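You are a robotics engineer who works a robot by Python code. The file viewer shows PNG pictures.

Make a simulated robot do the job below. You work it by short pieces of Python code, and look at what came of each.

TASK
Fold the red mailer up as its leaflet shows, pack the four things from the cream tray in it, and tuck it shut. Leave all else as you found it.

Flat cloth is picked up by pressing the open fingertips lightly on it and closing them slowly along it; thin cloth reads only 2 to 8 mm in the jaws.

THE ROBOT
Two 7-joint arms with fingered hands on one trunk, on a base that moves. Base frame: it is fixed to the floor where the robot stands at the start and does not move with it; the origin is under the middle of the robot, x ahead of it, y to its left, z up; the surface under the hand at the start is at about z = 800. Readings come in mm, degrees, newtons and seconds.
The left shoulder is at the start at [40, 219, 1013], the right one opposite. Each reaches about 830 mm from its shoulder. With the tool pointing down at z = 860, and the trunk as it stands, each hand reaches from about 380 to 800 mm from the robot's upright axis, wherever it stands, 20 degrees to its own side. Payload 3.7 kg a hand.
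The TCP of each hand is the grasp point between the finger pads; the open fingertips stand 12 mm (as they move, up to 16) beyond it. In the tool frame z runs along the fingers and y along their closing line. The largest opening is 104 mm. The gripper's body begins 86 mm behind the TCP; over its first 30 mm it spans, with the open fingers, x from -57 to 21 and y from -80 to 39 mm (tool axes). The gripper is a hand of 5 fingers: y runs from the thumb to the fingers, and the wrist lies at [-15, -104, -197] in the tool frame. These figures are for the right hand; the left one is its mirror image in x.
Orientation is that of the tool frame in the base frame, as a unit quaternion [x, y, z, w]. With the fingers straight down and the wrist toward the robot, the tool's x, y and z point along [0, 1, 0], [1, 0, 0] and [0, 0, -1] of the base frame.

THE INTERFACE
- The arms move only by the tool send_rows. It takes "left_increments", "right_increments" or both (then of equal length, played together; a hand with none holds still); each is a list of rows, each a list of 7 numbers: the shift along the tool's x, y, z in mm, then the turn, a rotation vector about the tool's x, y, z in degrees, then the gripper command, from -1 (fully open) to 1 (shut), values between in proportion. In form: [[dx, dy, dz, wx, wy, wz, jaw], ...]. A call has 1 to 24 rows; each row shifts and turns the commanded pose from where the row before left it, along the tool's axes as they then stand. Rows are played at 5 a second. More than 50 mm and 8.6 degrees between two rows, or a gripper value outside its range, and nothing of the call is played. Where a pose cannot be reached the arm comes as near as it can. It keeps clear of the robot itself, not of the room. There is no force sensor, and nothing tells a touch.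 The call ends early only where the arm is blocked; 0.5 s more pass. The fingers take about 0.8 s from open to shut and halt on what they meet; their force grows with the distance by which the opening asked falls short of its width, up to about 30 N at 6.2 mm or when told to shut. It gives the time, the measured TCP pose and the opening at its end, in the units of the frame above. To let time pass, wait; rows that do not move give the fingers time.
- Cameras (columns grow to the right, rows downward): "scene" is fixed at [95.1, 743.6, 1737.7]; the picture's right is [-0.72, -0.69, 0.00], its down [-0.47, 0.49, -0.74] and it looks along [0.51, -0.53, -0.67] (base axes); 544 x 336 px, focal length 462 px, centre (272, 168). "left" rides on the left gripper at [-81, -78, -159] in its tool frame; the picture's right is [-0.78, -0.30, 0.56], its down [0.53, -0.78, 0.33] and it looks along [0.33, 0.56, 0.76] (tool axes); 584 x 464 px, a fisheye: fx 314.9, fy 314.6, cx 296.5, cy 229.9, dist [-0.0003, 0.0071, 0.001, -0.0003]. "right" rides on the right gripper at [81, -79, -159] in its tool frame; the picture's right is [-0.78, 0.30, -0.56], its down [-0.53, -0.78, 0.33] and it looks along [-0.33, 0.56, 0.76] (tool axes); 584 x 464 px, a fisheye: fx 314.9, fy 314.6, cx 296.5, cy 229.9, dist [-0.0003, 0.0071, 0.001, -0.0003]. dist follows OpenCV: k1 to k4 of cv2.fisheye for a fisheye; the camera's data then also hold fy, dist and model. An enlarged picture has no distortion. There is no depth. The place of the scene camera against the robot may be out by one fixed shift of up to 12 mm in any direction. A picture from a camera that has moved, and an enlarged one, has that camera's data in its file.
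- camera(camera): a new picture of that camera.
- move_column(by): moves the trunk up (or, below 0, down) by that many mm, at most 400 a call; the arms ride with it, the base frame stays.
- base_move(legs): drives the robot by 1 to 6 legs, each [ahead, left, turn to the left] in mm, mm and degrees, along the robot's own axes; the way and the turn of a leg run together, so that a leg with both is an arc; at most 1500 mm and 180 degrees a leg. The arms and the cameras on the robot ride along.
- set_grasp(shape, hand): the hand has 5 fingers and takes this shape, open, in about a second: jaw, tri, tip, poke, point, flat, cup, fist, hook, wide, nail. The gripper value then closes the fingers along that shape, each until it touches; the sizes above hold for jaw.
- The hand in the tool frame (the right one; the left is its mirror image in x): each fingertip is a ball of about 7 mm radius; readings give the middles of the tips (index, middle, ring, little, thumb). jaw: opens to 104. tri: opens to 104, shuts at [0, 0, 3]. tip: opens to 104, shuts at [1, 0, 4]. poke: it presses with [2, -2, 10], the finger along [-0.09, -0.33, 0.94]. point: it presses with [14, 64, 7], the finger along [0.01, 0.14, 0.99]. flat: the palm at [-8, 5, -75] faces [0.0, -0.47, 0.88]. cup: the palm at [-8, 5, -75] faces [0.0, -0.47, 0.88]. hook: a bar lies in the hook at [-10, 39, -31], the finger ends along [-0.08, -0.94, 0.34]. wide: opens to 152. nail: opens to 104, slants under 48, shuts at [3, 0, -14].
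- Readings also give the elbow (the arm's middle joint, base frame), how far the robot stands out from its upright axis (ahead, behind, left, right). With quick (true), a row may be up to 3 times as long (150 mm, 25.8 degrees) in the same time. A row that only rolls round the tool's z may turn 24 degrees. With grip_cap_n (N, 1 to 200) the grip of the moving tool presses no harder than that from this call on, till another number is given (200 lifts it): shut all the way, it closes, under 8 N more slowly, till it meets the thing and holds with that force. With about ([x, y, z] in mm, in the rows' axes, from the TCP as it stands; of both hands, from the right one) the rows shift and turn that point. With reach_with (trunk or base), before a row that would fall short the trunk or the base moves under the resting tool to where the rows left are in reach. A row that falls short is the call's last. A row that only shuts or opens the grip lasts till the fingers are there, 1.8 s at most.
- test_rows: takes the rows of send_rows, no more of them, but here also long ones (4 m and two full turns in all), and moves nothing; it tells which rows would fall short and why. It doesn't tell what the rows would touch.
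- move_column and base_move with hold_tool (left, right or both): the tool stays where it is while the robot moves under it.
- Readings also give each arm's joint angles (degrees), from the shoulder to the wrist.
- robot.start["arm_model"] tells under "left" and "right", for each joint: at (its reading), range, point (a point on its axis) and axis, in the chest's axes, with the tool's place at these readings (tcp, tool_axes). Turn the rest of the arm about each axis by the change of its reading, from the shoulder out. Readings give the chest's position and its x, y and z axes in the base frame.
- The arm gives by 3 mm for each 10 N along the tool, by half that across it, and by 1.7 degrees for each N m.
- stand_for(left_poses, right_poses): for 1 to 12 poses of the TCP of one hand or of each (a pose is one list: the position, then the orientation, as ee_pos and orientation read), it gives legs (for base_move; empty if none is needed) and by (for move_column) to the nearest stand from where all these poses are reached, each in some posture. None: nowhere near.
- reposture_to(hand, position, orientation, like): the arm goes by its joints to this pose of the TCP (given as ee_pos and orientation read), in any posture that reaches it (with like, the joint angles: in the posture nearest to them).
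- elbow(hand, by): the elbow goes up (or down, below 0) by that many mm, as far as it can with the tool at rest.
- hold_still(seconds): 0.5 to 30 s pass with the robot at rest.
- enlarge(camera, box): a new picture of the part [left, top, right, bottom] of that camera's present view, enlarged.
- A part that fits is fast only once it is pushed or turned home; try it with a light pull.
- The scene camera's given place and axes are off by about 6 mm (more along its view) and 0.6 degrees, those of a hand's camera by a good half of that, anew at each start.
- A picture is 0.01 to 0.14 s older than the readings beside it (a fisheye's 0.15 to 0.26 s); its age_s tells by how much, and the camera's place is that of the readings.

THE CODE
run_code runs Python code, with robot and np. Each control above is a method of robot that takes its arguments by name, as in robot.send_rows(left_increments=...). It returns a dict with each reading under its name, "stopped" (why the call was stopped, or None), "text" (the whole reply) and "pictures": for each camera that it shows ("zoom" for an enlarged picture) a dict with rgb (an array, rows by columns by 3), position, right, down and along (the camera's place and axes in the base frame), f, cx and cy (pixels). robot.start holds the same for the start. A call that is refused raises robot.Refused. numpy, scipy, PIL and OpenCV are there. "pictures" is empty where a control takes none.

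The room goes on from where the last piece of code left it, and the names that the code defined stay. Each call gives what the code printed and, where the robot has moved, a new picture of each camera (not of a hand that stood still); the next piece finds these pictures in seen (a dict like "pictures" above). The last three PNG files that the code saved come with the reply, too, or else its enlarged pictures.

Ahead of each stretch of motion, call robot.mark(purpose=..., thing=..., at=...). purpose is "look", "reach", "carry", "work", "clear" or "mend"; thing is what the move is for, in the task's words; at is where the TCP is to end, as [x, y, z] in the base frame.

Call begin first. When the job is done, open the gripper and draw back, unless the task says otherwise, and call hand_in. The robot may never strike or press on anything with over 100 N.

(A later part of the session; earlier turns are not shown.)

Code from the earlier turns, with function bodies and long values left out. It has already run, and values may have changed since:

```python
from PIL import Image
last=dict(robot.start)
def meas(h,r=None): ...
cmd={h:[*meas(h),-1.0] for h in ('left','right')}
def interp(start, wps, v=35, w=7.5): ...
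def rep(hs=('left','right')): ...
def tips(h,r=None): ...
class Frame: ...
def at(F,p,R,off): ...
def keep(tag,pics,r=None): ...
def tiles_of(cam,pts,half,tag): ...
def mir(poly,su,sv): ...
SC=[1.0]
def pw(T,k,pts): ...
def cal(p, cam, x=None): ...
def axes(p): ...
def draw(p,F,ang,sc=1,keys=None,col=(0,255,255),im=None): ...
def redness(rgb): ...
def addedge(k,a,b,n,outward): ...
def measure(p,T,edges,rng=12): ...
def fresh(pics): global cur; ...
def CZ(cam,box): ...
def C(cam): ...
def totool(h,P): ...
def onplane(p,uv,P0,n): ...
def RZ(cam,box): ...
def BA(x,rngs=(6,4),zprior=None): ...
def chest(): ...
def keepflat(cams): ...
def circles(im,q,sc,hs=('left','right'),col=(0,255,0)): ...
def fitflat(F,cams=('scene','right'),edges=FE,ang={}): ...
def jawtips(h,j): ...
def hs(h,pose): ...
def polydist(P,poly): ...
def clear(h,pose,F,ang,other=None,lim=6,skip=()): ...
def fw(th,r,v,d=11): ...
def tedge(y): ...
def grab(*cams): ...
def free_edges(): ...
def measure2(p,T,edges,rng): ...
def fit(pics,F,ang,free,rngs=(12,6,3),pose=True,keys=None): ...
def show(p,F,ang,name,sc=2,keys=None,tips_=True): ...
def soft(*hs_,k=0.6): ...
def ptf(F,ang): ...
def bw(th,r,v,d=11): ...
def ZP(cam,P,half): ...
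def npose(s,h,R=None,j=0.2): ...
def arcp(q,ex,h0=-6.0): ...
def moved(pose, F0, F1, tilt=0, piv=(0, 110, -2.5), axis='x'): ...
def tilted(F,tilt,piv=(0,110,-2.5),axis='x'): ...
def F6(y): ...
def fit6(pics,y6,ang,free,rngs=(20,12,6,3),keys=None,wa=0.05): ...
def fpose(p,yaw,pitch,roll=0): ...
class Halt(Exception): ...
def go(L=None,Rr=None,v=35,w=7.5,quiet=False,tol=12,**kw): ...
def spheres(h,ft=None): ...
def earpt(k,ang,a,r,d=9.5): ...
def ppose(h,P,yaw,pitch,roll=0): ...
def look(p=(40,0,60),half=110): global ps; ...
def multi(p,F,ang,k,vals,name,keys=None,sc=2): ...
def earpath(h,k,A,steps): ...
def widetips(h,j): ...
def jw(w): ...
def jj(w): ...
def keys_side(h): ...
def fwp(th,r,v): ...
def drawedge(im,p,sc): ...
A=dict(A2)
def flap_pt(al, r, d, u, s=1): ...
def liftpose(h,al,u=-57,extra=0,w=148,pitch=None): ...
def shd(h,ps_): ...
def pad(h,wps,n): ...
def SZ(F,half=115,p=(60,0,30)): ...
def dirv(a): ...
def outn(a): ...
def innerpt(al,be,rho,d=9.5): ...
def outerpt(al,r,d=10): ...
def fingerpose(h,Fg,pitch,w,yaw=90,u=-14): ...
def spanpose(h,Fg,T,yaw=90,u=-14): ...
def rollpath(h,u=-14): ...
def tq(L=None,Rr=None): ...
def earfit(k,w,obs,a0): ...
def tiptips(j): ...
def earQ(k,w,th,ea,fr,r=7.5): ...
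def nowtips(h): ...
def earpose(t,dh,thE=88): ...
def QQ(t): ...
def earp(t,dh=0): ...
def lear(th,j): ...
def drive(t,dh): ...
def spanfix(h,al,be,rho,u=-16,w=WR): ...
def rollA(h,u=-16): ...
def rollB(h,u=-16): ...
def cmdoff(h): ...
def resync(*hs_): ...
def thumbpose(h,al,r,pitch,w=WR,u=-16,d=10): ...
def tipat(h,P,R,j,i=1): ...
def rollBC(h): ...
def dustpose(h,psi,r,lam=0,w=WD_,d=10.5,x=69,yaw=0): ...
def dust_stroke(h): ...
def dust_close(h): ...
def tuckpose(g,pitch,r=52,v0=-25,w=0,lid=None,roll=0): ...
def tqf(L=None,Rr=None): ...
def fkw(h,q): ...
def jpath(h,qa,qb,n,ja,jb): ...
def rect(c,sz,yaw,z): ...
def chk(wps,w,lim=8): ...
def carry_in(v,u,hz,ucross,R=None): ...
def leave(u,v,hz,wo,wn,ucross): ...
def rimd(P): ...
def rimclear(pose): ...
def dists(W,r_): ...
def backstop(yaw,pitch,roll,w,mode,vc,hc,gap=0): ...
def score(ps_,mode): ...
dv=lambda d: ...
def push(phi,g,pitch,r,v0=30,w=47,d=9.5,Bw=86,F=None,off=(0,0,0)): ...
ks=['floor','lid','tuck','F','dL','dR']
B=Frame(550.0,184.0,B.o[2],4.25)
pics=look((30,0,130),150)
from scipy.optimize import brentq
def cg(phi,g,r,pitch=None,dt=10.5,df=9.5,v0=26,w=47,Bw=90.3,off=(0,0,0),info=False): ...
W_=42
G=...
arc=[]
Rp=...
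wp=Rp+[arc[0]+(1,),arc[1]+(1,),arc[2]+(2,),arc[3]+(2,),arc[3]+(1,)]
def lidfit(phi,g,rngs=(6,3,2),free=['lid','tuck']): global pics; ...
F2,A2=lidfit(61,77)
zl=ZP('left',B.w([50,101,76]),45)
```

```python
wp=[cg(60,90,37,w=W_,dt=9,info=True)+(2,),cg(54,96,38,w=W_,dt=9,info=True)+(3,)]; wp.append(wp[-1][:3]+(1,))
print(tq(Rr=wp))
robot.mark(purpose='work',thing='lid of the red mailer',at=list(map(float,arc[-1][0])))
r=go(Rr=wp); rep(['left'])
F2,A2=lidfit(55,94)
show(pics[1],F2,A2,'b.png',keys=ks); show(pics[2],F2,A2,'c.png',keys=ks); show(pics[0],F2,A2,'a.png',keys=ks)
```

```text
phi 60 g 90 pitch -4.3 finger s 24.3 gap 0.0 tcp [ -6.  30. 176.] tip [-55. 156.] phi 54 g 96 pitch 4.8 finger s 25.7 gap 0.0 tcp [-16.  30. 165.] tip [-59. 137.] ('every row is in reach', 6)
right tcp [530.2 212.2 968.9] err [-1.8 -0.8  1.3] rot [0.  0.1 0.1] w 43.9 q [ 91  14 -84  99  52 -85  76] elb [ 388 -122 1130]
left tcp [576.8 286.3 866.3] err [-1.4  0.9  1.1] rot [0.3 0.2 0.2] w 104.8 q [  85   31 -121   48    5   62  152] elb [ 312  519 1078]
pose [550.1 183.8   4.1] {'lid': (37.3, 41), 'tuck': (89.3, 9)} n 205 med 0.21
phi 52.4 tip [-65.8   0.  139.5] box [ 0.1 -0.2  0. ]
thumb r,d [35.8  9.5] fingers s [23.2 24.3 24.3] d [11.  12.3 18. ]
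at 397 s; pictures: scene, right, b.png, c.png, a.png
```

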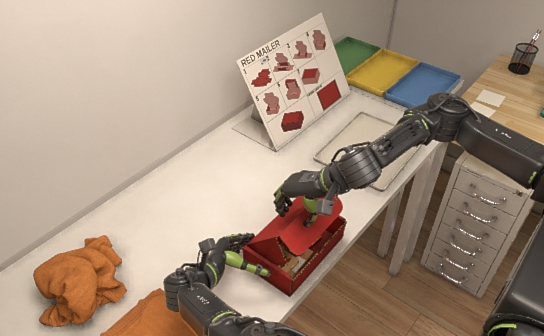

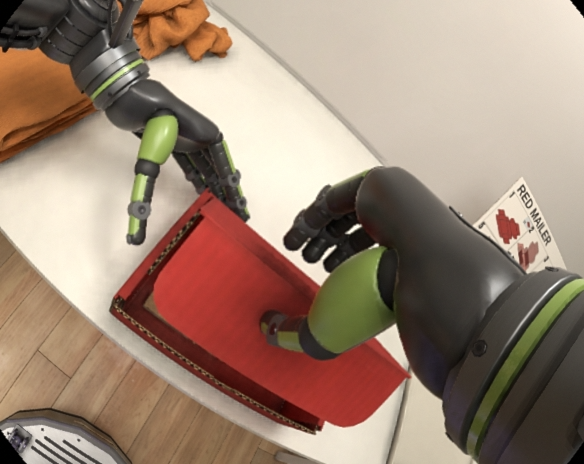

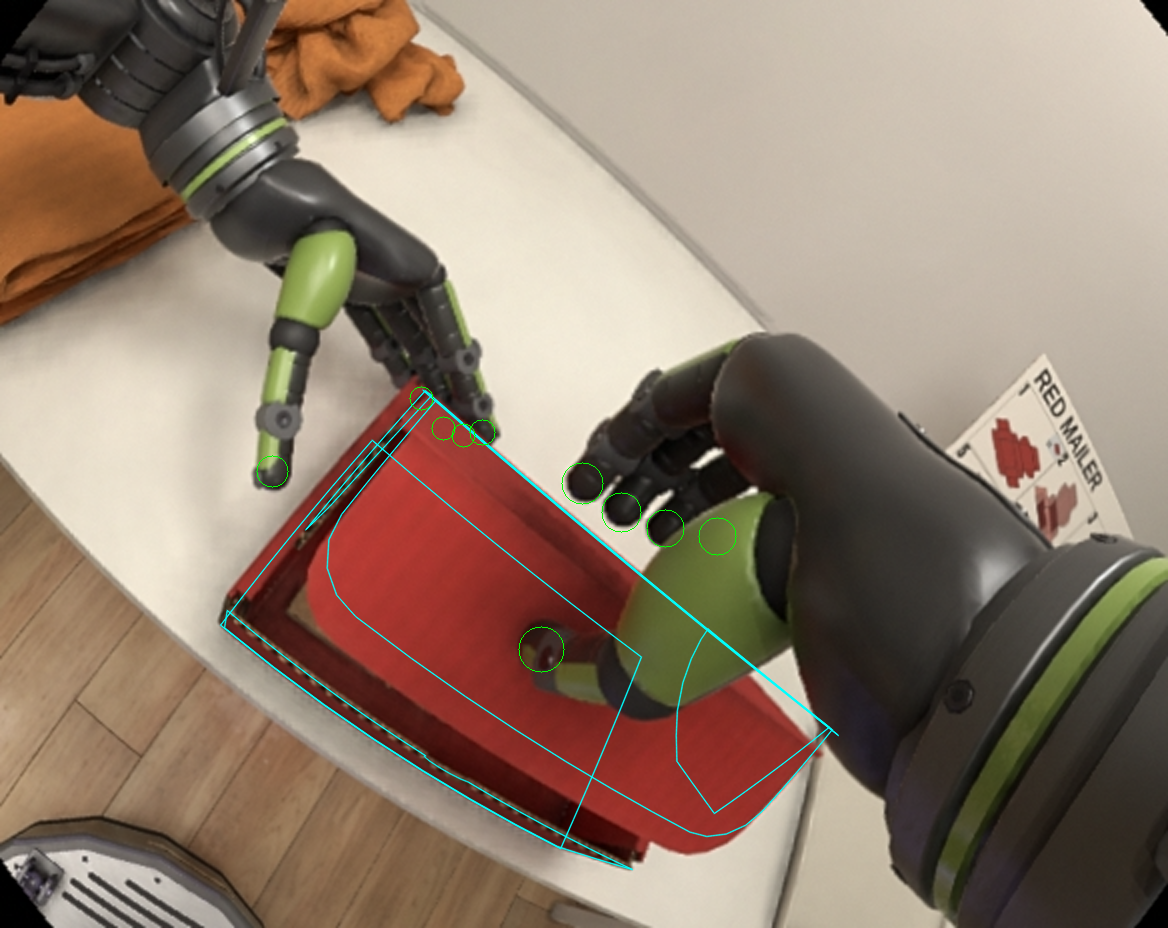

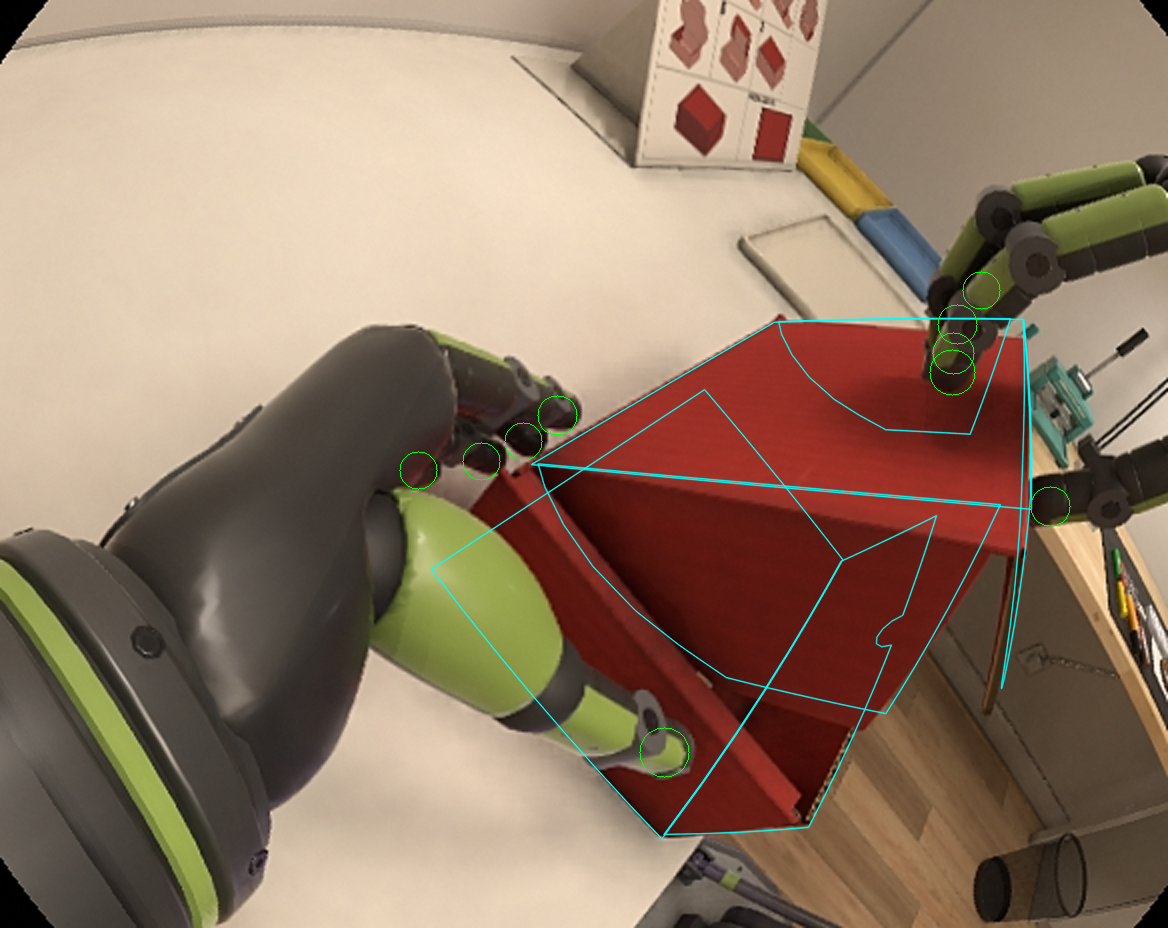

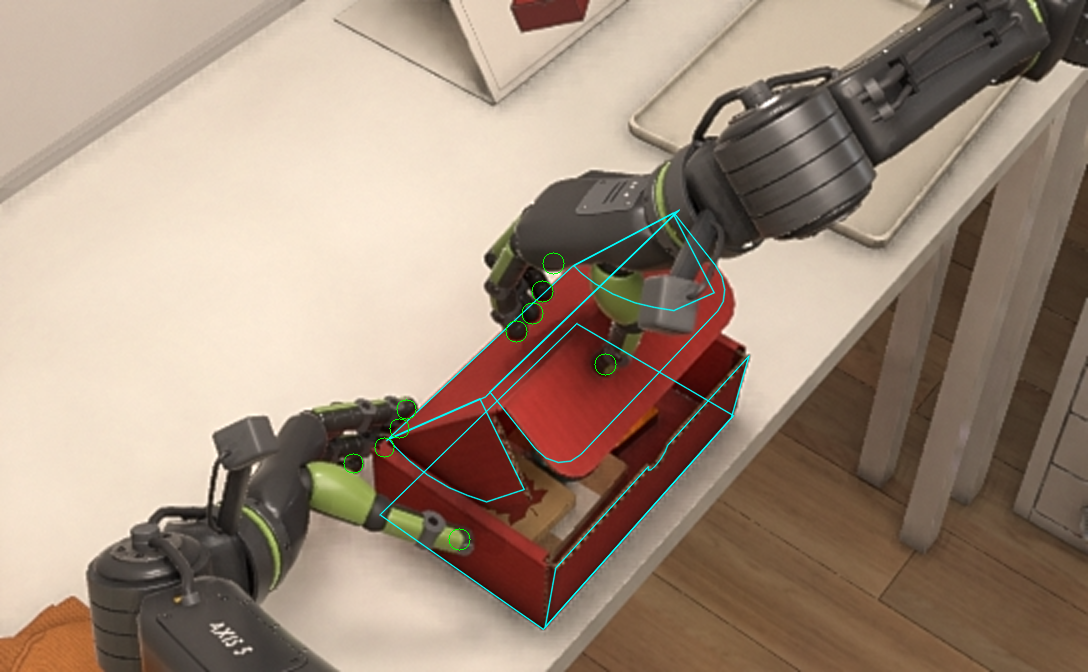

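```python
F2,A2=lidfit(47,88)
show(pics[1],F2,A2,'b.png',keys=ks); show(pics[2],F2,A2,'c.png',keys=ks); show(pics[0],F2,A2,'a.png',keys=ks)
print(last['right_fingertips'])
```

```text
pose [550.1 183.7   4.1] {'lid': (41.6, 52), 'tuck': (84.0, 6)} n 217 med 0.22
phi 48.1 tip [-74.1   0.  134. ] box [ 0.1 -0.3  0. ]
thumb r,d [25.9  9.5] fingers s [24.3 25.6 26. ] d [19.3 20.5 26.2]
[[6.2, 28.6, 3.7], [-11.3, 27.6, 3.7], [-28.0, 29.8, 0.4], [-42.0, 30.9, -11.9], [1.0, -29.7, 1.2]]
at 397 s; pictures: b.png, c.png, a.png
```

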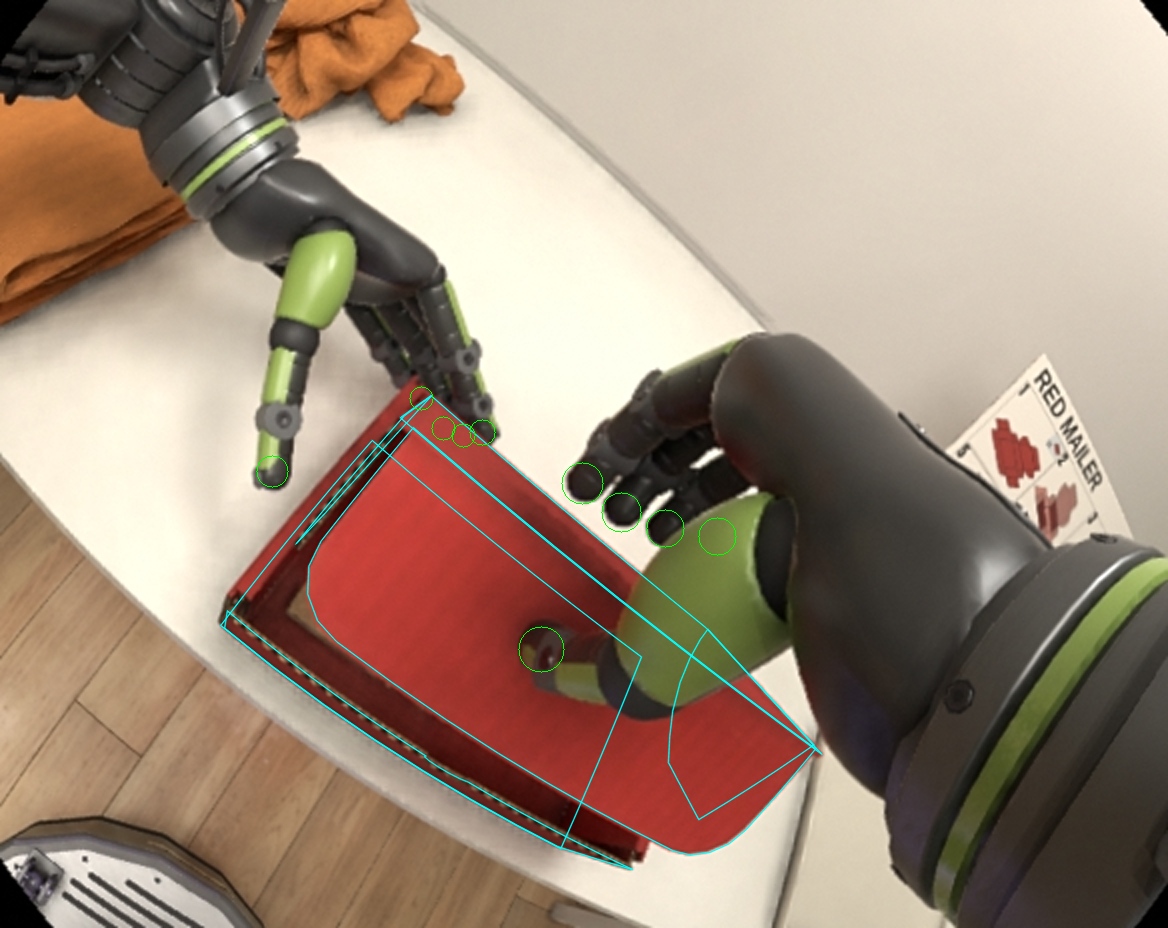

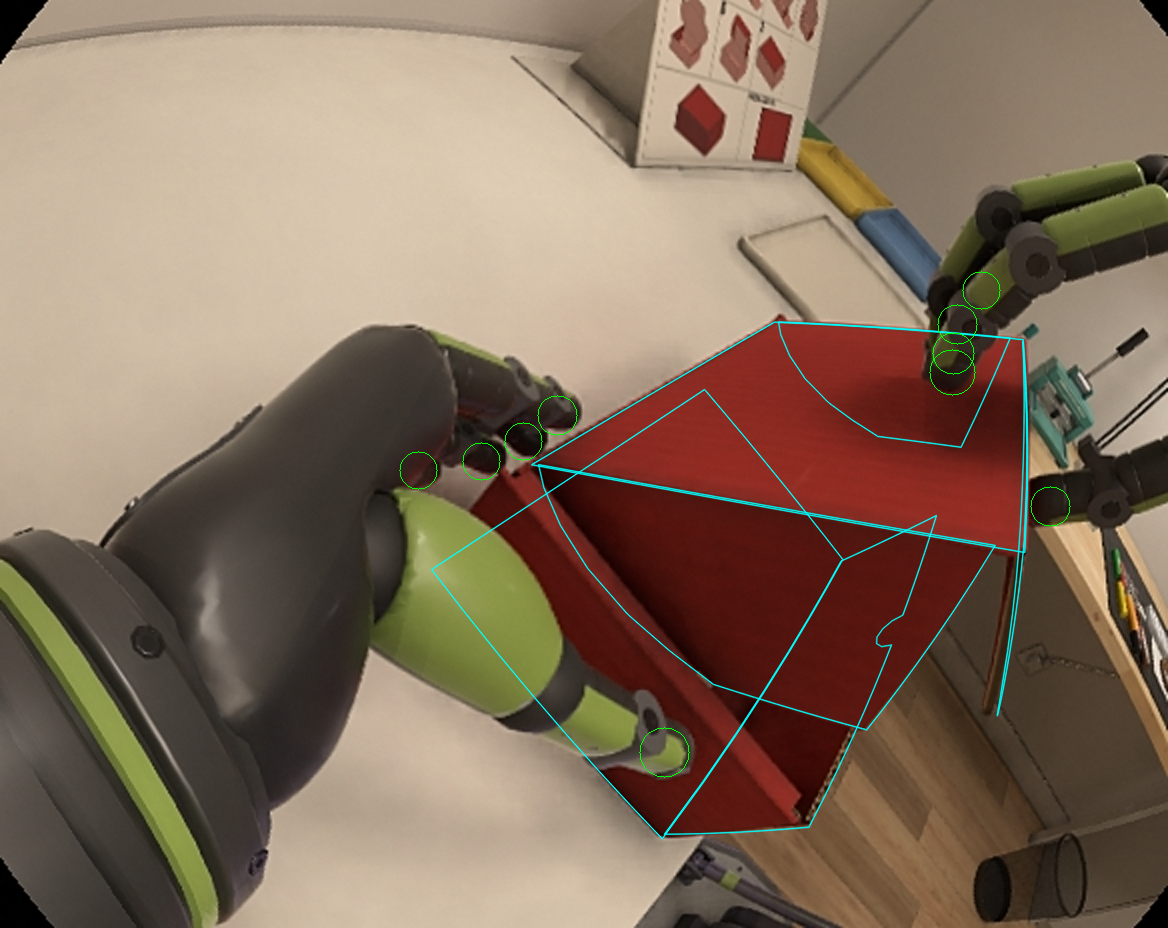

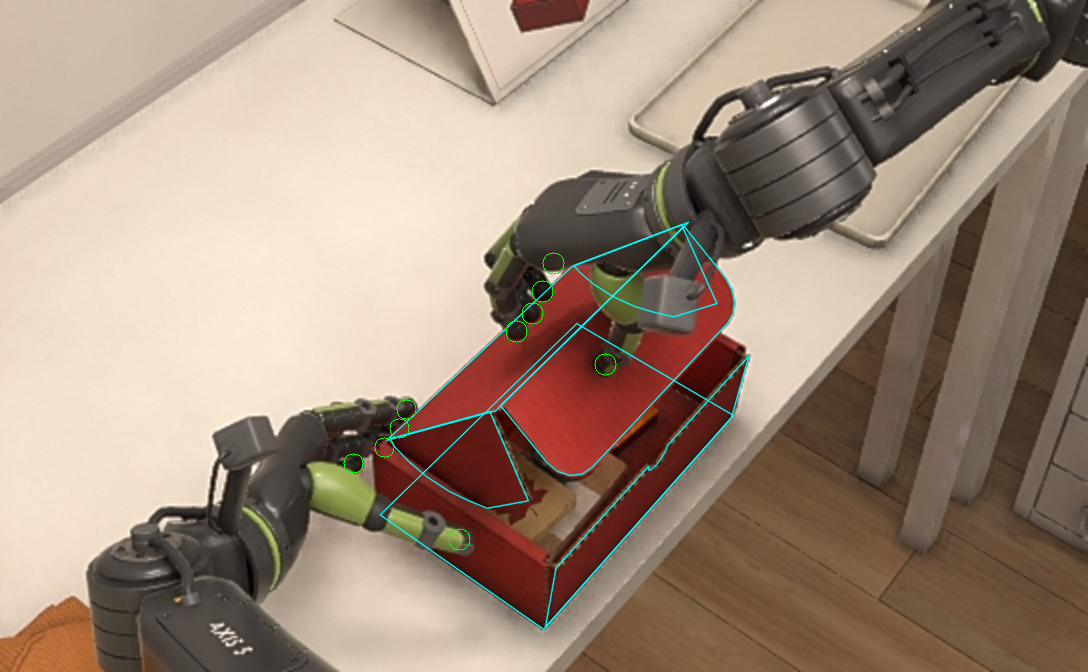

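```python
wp=[cg(45,92,26.5,w=W_,dt=7.5,df=12,info=True)+(2,),cg(36,103,27,w=W_,dt=7,df=10,info=True)+(3,)]; wp.append(wp[-1][:3]+(1,))
print(tq(Rr=wp))
r=go(Rr=wp); rep(['left'])
F2,A2=lidfit(36,100,(10,5,2),['lid','tuck'])
show(pics[1],F2,A2,'b.png',keys=ks); show(pics[2],F2,A2,'c.png',keys=ks); show(pics[0],F2,A2,'a.png',keys=ks)
```

```text
phi 45 g 92 pitch -1.1 finger s 35.5 gap 2.5 tcp [-21.  30. 152.] tip [-71. 119.] phi 36 g 103 pitch 6.6 finger s 42.1 gap 0.5 tcp [-28.  30. 133.] tip [-67.  91.] ('every row is in reach', 6)
right tcp [517.7 211.1 936.7] err [-2. -1.  1.] rot [0.5 0.4 0.4] w 43.7 q [ 89  15 -88 104  47 -84  81] elb [ 389 -126 1114]
left tcp [577.6 286.5 866.6] err [-0.6  1.1  1.4] rot [0.4 0.1 0.5] w 104.7 q [  85   31 -121   49    5   61  152] elb [ 312  519 1082]
pose [557.7 183.9   4.7] {'lid': (57.3, 46), 'tuck': (78.3, 6)} n 207 med 0.17
phi 32.4 tip [-90.6   0.   97.5] box [ 7.6 -0.7  0. ]
thumb r,d [26.3  5.7] fingers s [33.8 35.3 37.1] d [11.2 11.8 16.9]
at 399 s; pictures: scene, right, b.png, c.png, a.png
```

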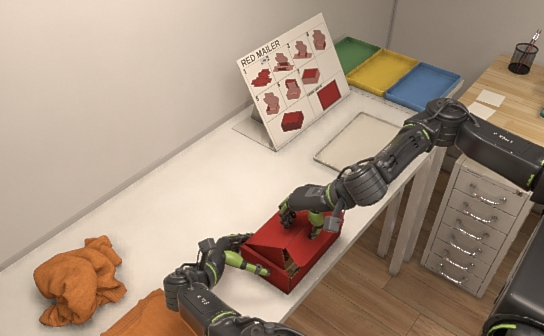

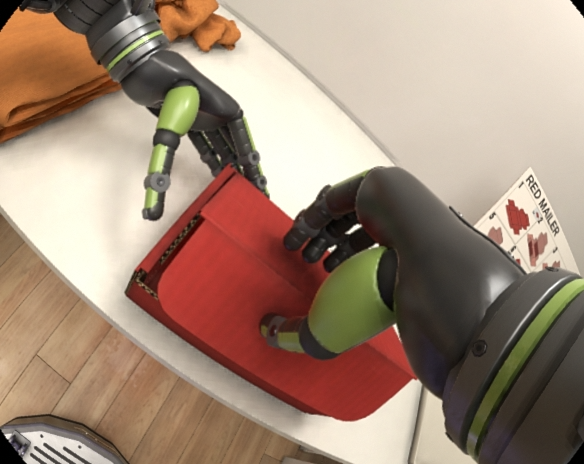

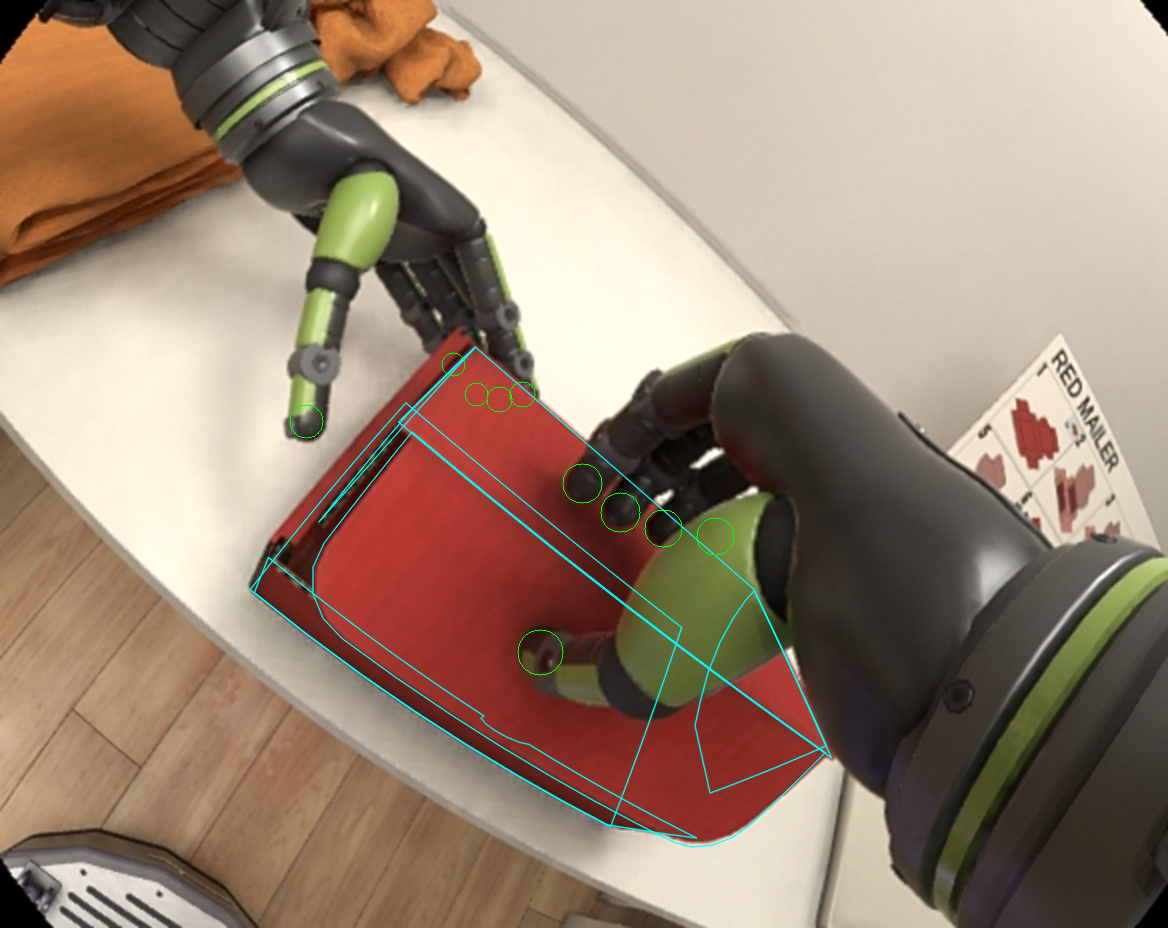

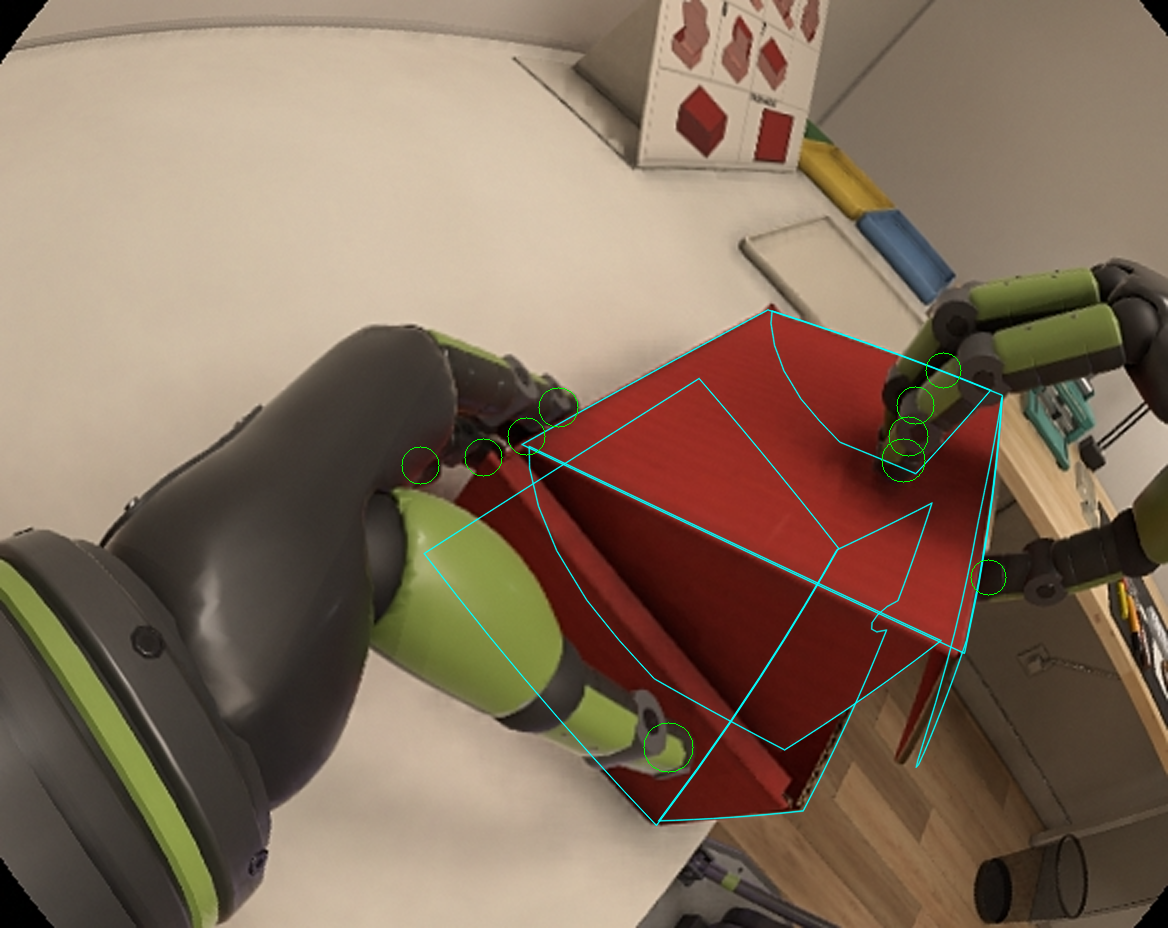

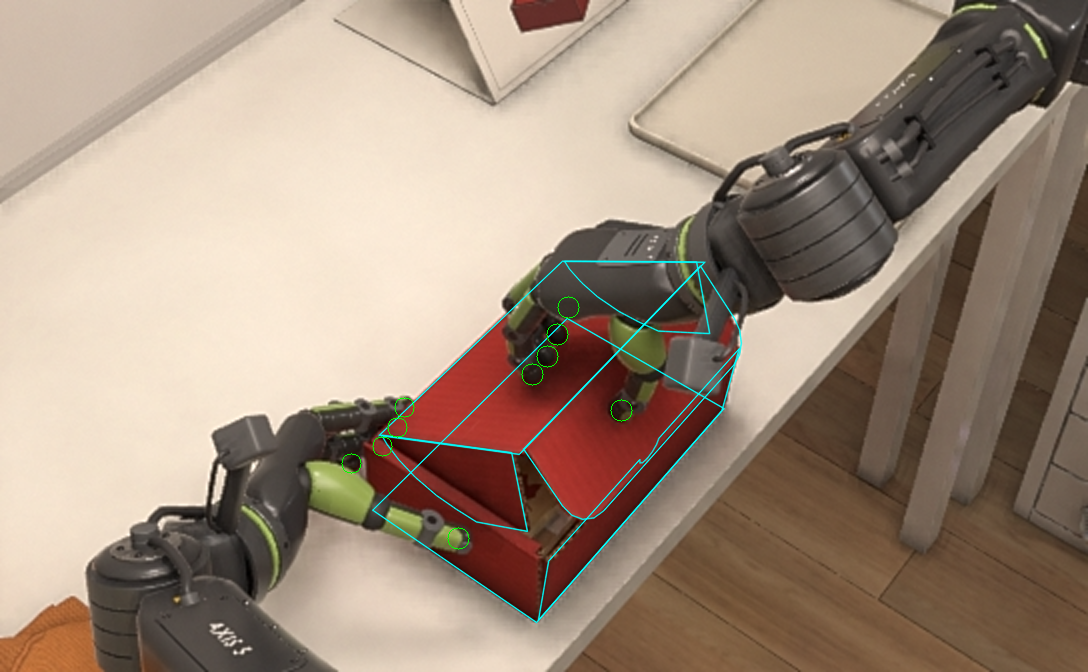

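```python
B=F2
print(np.round(B.b(cmd['right'][0]),1)); cg(32.6,83,26.3,w=W_,dt=7,df=11,info=True); print()
wp=[cg(33.5,104,26.3,w=W_,dt=5.5,df=10.5,info=True)+(3,)]; wp.append(wp[-1][:3]+(2,))
print(tq(Rr=wp))
r=go(Rr=wp); rep(['left'])
F2,A2=lidfit(32,98,(10,5,2),['lid','tuck'])
show(pics[1],F2,A2,'b.png',keys=ks); show(pics[2],F2,A2,'c.png',keys=ks); show(pics[0],F2,A2,'a.png',keys=ks)
```

```text
[-35.6  31.2 132.6]
phi 32.6 g 83 pitch 7.9 finger s 34.0 gap 1.5 tcp [-38.  30. 133.] tip [-87.  94.] 
phi 33.5 g 104 pitch 8.3 finger s 44.4 gap 1.0 tcp [-29.  30. 128.] tip [-66.  84.] ('every row is in reach', 5)
right tcp [523.  210.5 931.4] err [-3.6 -1.2  0.5] rot [-0.1  0.4  0.1] w 43.8 q [ 88  16 -89 104  44 -83  81] elb [ 392 -127 1111]
left tcp [578.  287.2 868.2] err [-0.2  1.8  3. ] rot [0.3 0.2 0.7] w 103.8 q [  85   31 -121   49    5   61  152] elb [ 312  519 1082]
pose [558.4 184.4   5.2] {'lid': (57.0, 45), 'tuck': (97.6, 13)} n 194 med 0.28
phi 32.7 tip [-73.2  -0.   85.4] box [0.8 0.5 0. ]
thumb r,d [27.   6.8] fingers s [40.2 41.5 43. ] d [ 9.4 10.2 15.4]
at 401 s; pictures: scene, right, b.png, c.png, a.png
```

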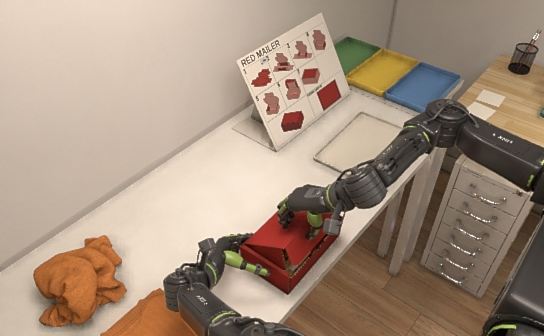

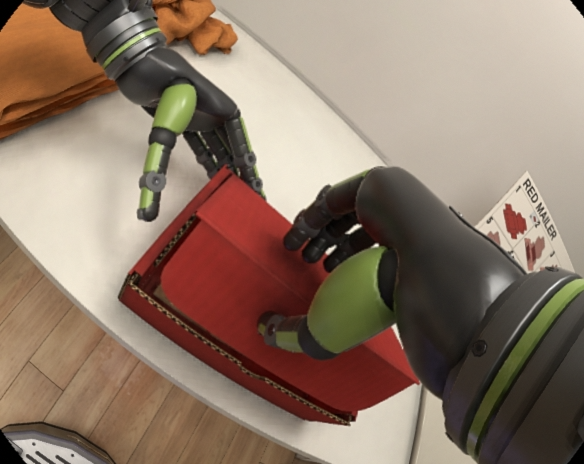

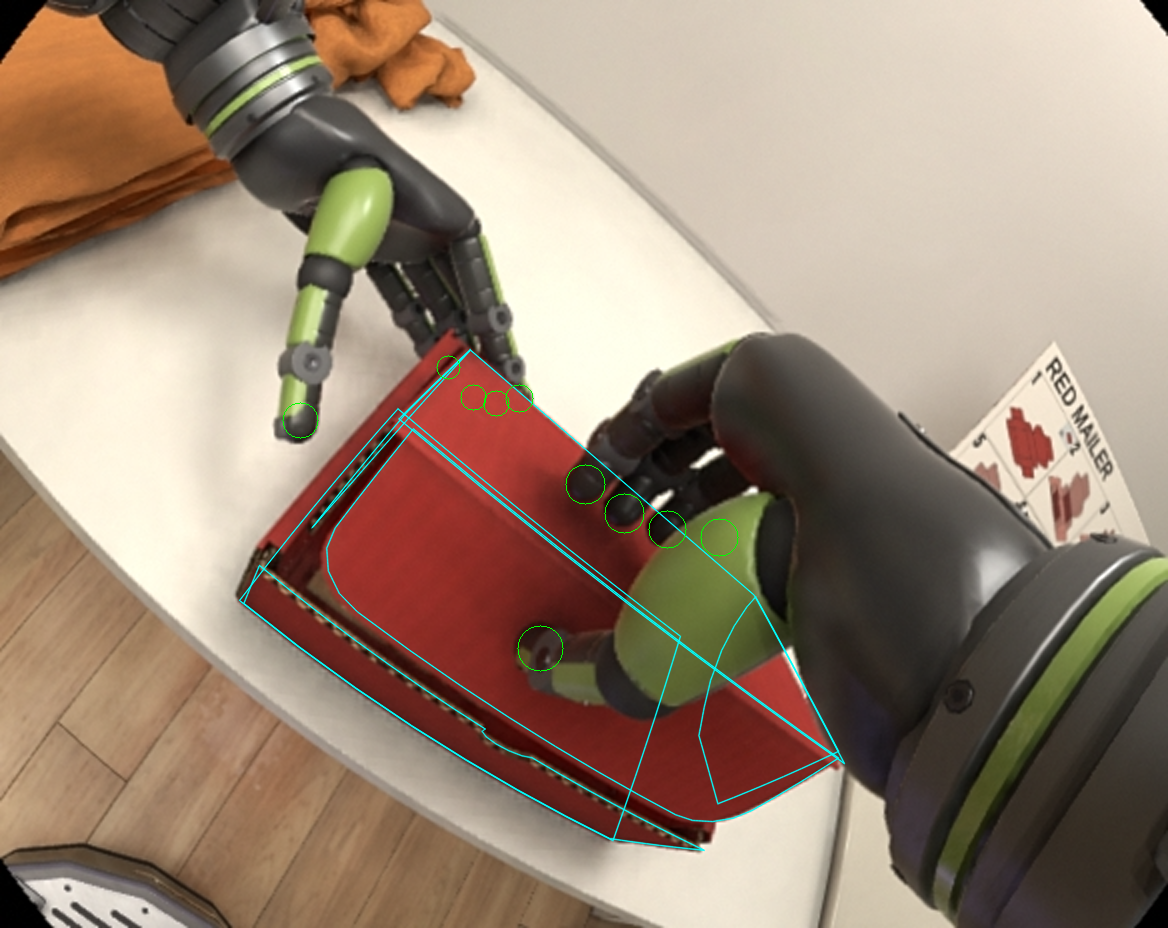

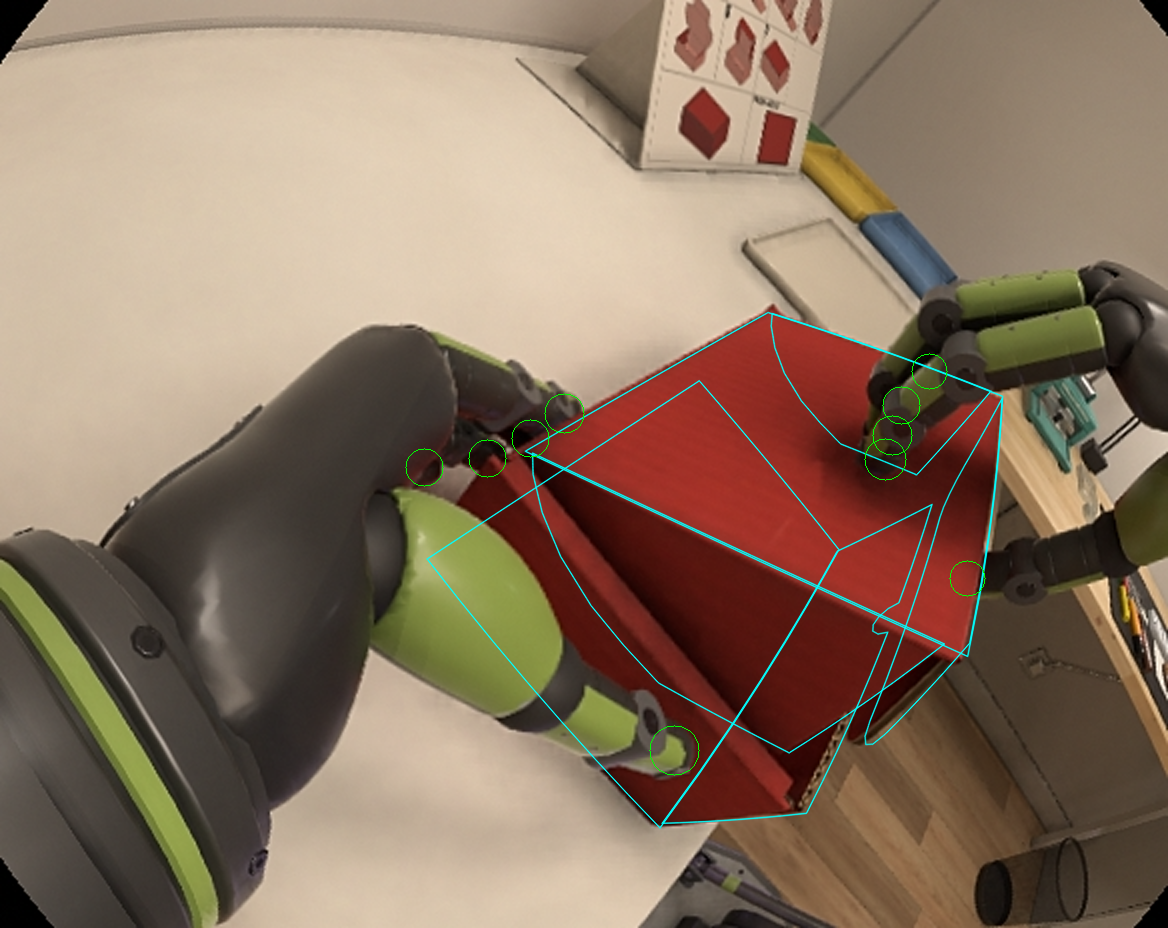

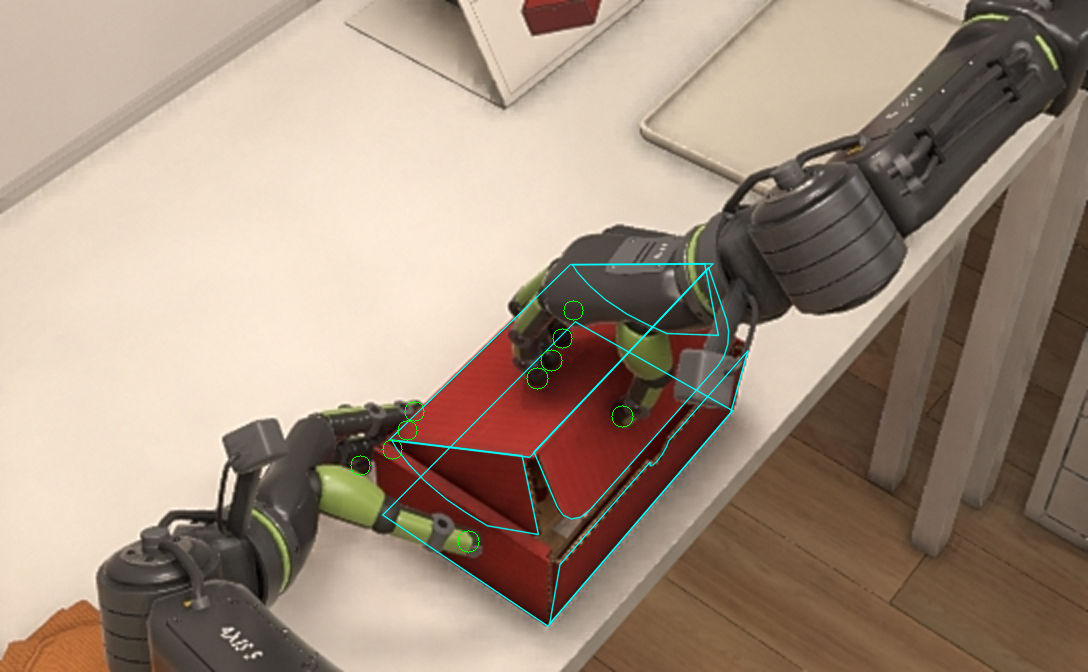

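```python
wp=[cg(33.2,110,26.6,w=W_,dt=5.3,df=10.5,info=True)+(2,),cg(30.5,114,26.8,w=W_,dt=5,df=10.5,info=True)+(2,)]; wp.append(wp[-1][:3]+(2,))
print(tq(Rr=wp))
r=go(Rr=wp); rep(['left'])
F2,A2=lidfit(30,107,(8,4,2),['lid','tuck','F'])
show(pics[1],F2,A2,'b.png',keys=ks); show(ZP('left',B.w([-65,90,85]),60),F2,A2,'c.png',keys=ks); show(ZP('scene',B.w([-60,20,80]),55),F2,A2,'a.png',keys=ks)
```

```text
phi 33.2 g 110 pitch 8.5 finger s 47.5 gap 1.0 tcp [-26.  30. 126.] tip [-60.  82.] phi 30.5 g 114 pitch 10.8 finger s 50.0 gap 1.0 tcp [-27.  30. 120.] tip [-56.  75.] ('every row is in reach', 6)
right tcp [525.2 209.7 923.5] err [-3.4 -2.1  0.3] rot [0.3 0.2 0.2] w 42.8 q [ 87  16 -90 106  40 -82  84] elb [ 392 -133 1102]
left tcp [578.4 287.3 866.8] err [0.2 1.9 1.6] rot [ 0.3 -0.   0.8] w 105.4 q [  85   31 -121   49    5   61  152] elb [ 312  519 1082]
pose [563.1 183.6   6.5] {'lid': (60.7, 48), 'tuck': (102.6, 15), 'F': (84.8, 26)} n 175 med 0.26
phi 29.0 tip [-68.7  -0.   74.3] box [ 5.4 -0.7  0. ]
thumb r,d [25.7  7. ] fingers s [42.7 43.9 45.3] d [ 9.   9.3 14.1]
at 402 s; pictures: scene, right, b.png, c.png, a.png
```

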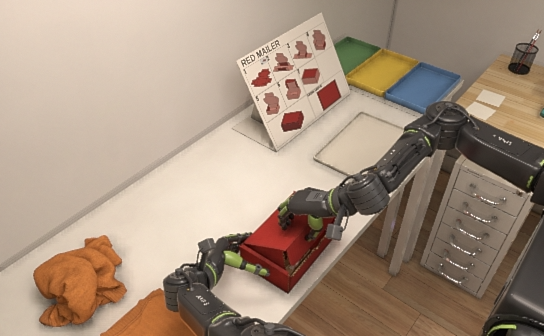

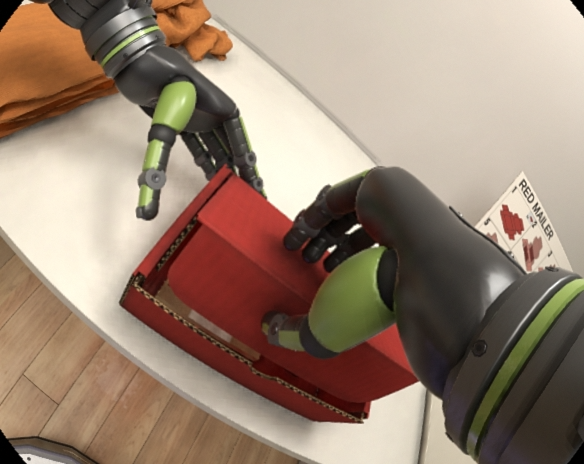

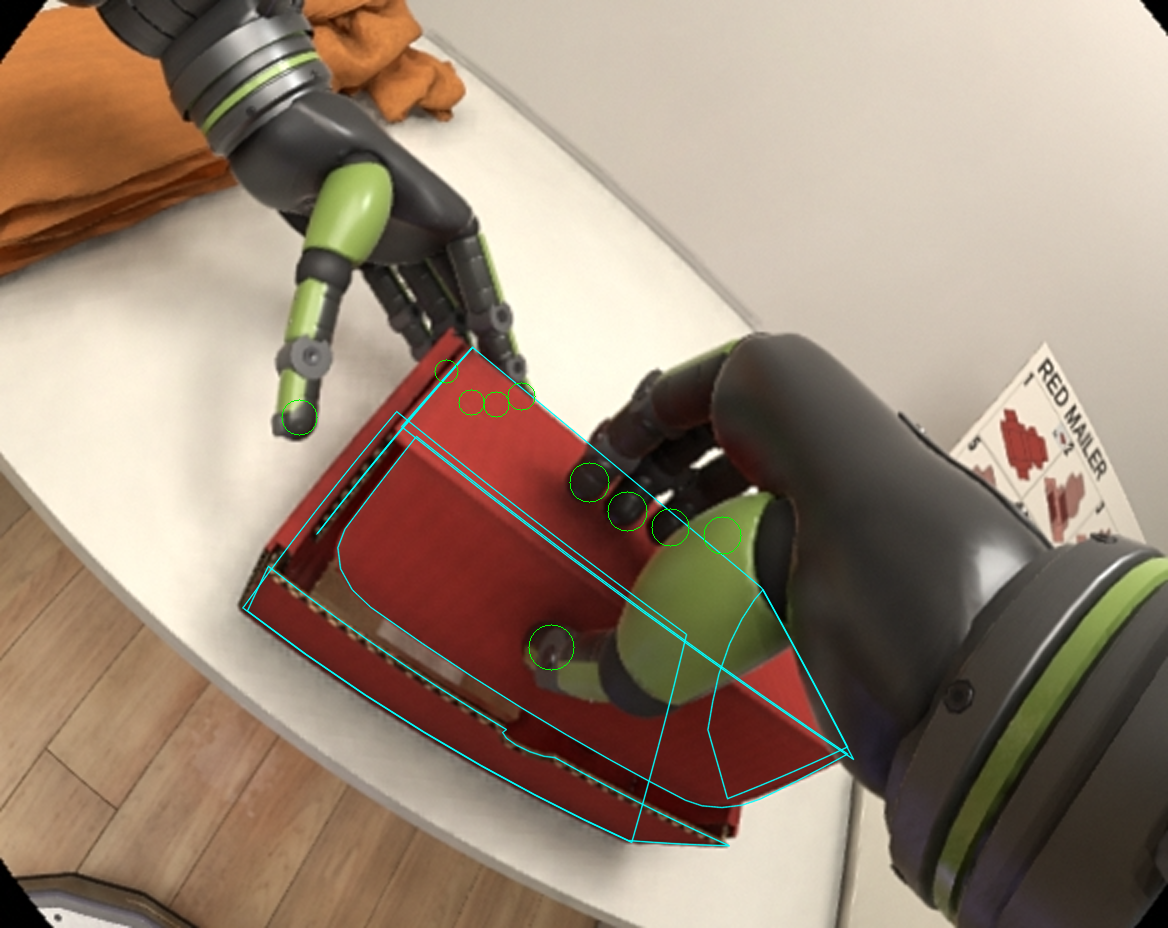

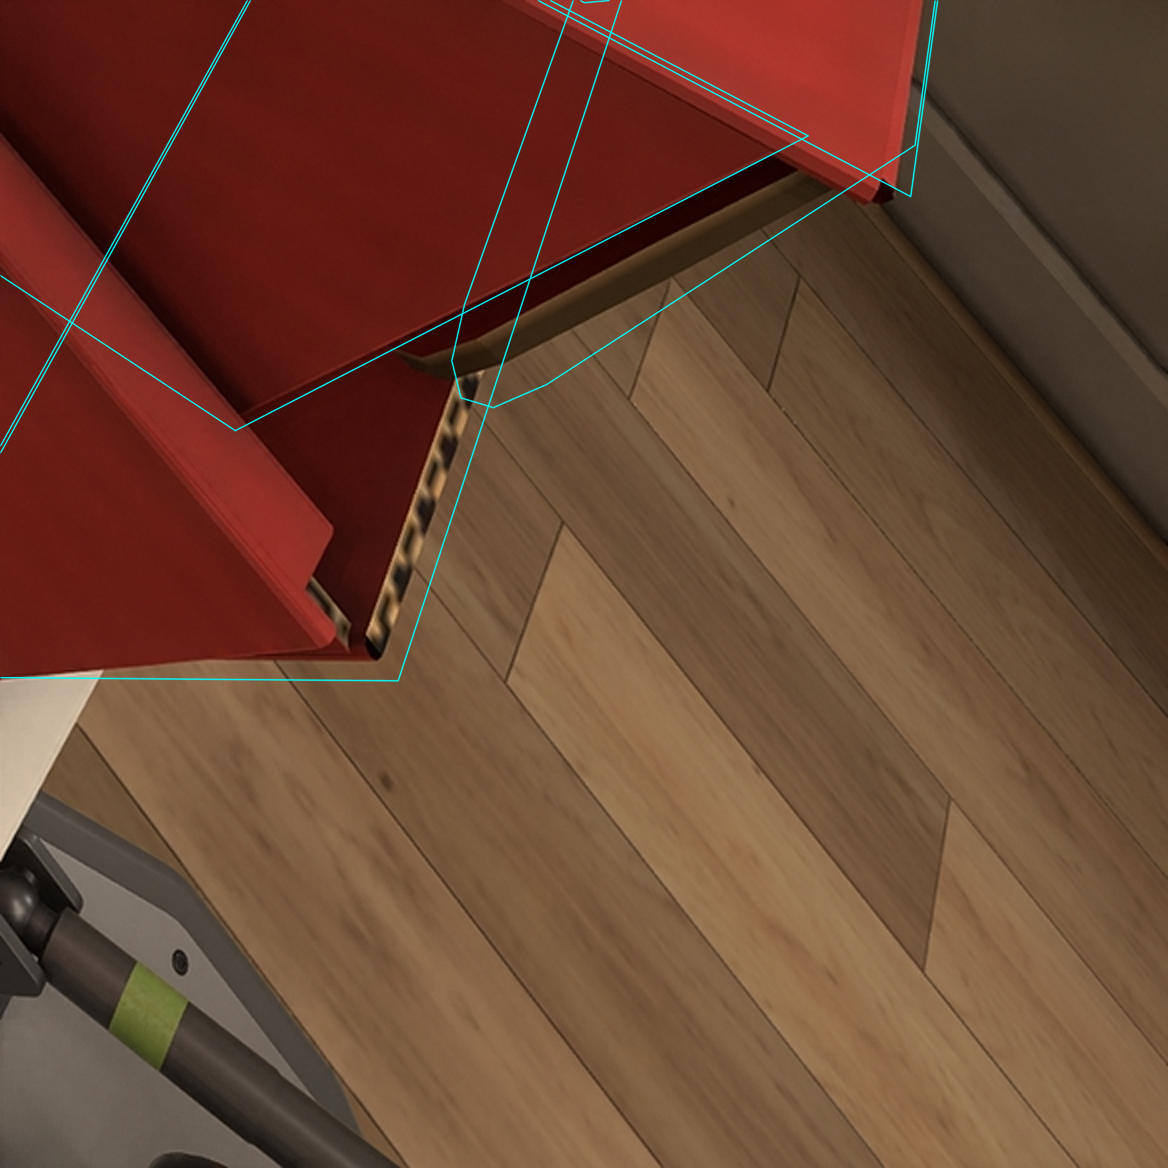

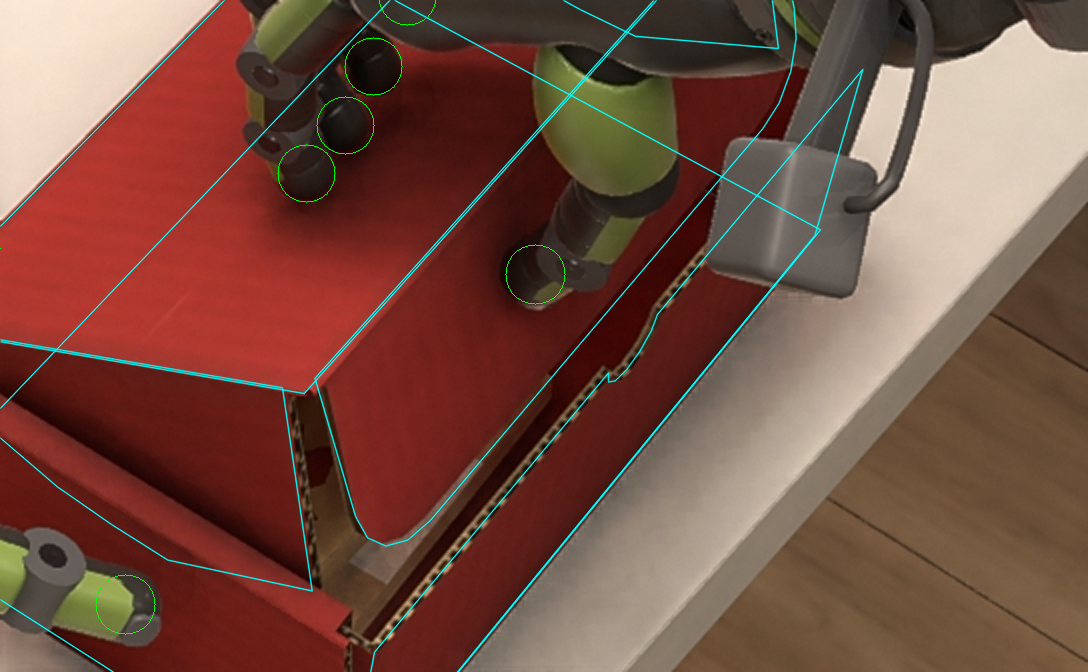

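```python
B=F2; A['F']=85
print(np.round(B.b(cmd['right'][0]),1),np.round(B.b(meas('right')[0]),1)); cg(29.3,104,26,w=W_,dt=4.2,df=9.5,v0=27,info=True); print()
wp=[cg(24,104,26,w=W_,dt=4.2,df=9.3,v0=27,info=True)+(2,),cg(19,99,26,w=W_,dt=6,df=9,v0=27,info=True)+(2,)]; wp.append(wp[-1][:3]+(1,))
print(tq(Rr=wp))
r=go(Rr=wp); rep(['left'])
F2,A2=lidfit(19,98,(6,3,2),['lid','tuck','F'])
show(pics[1],F2,A2,'b.png',keys=['floor','lid','F']); show(pics[2],F2,A2,'c.png',keys=['floor','lid','F']); show(ZP('scene',B.w([-20,20,60]),60),F2,A2,'a.png',keys=['floor','lid','F'])
```

```text
[-31.1  31.9 120.1] [-34.7  30.2 120.4]
phi 29.3 g 104 pitch 10.4 finger s 46.9 gap -0.0 tcp [-31.  31. 120.] tip [-67.  74.] 
phi 24 g 104 pitch 15.4 finger s 47.1 gap -0.2 tcp [-35.  31. 110.] tip [-67.  62.] phi 19 g 99 pitch 20.5 finger s 43.0 gap -0.5 tcp [-42.  31. 102.] tip [-71.  51.] ('every row is in reach', 5)
right tcp [515.1 208.  905.2] err [-2.6 -1.6  0.2] rot [0.2 0.2 0.1] w 41.6 q [ 83  18 -96 113  23 -83  91] elb [ 384 -144 1084]
left tcp [578.6 287.3 866.6] err [0.4 1.9 1.4] rot [ 0.3 -0.2  0.8] w 105.0 q [  84   31 -121   48    5   61  152] elb [ 315  519 1084]
pose [563.6 183.5   6.8] {'lid': (70.2, 54), 'tuck': (94.4, 11), 'F': (84.6, 22)} n 192 med 0.33
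phi 19.5 tip [-76.4  -0.   53.6] box [ 0.5 -0.1  0. ]
thumb r,d [26.5  4.9] fingers s [39.  40.7 42.6] d [ 7.3  7.5 12.2]
at 404 s; pictures: scene, right, b.png, c.png, a.png
```

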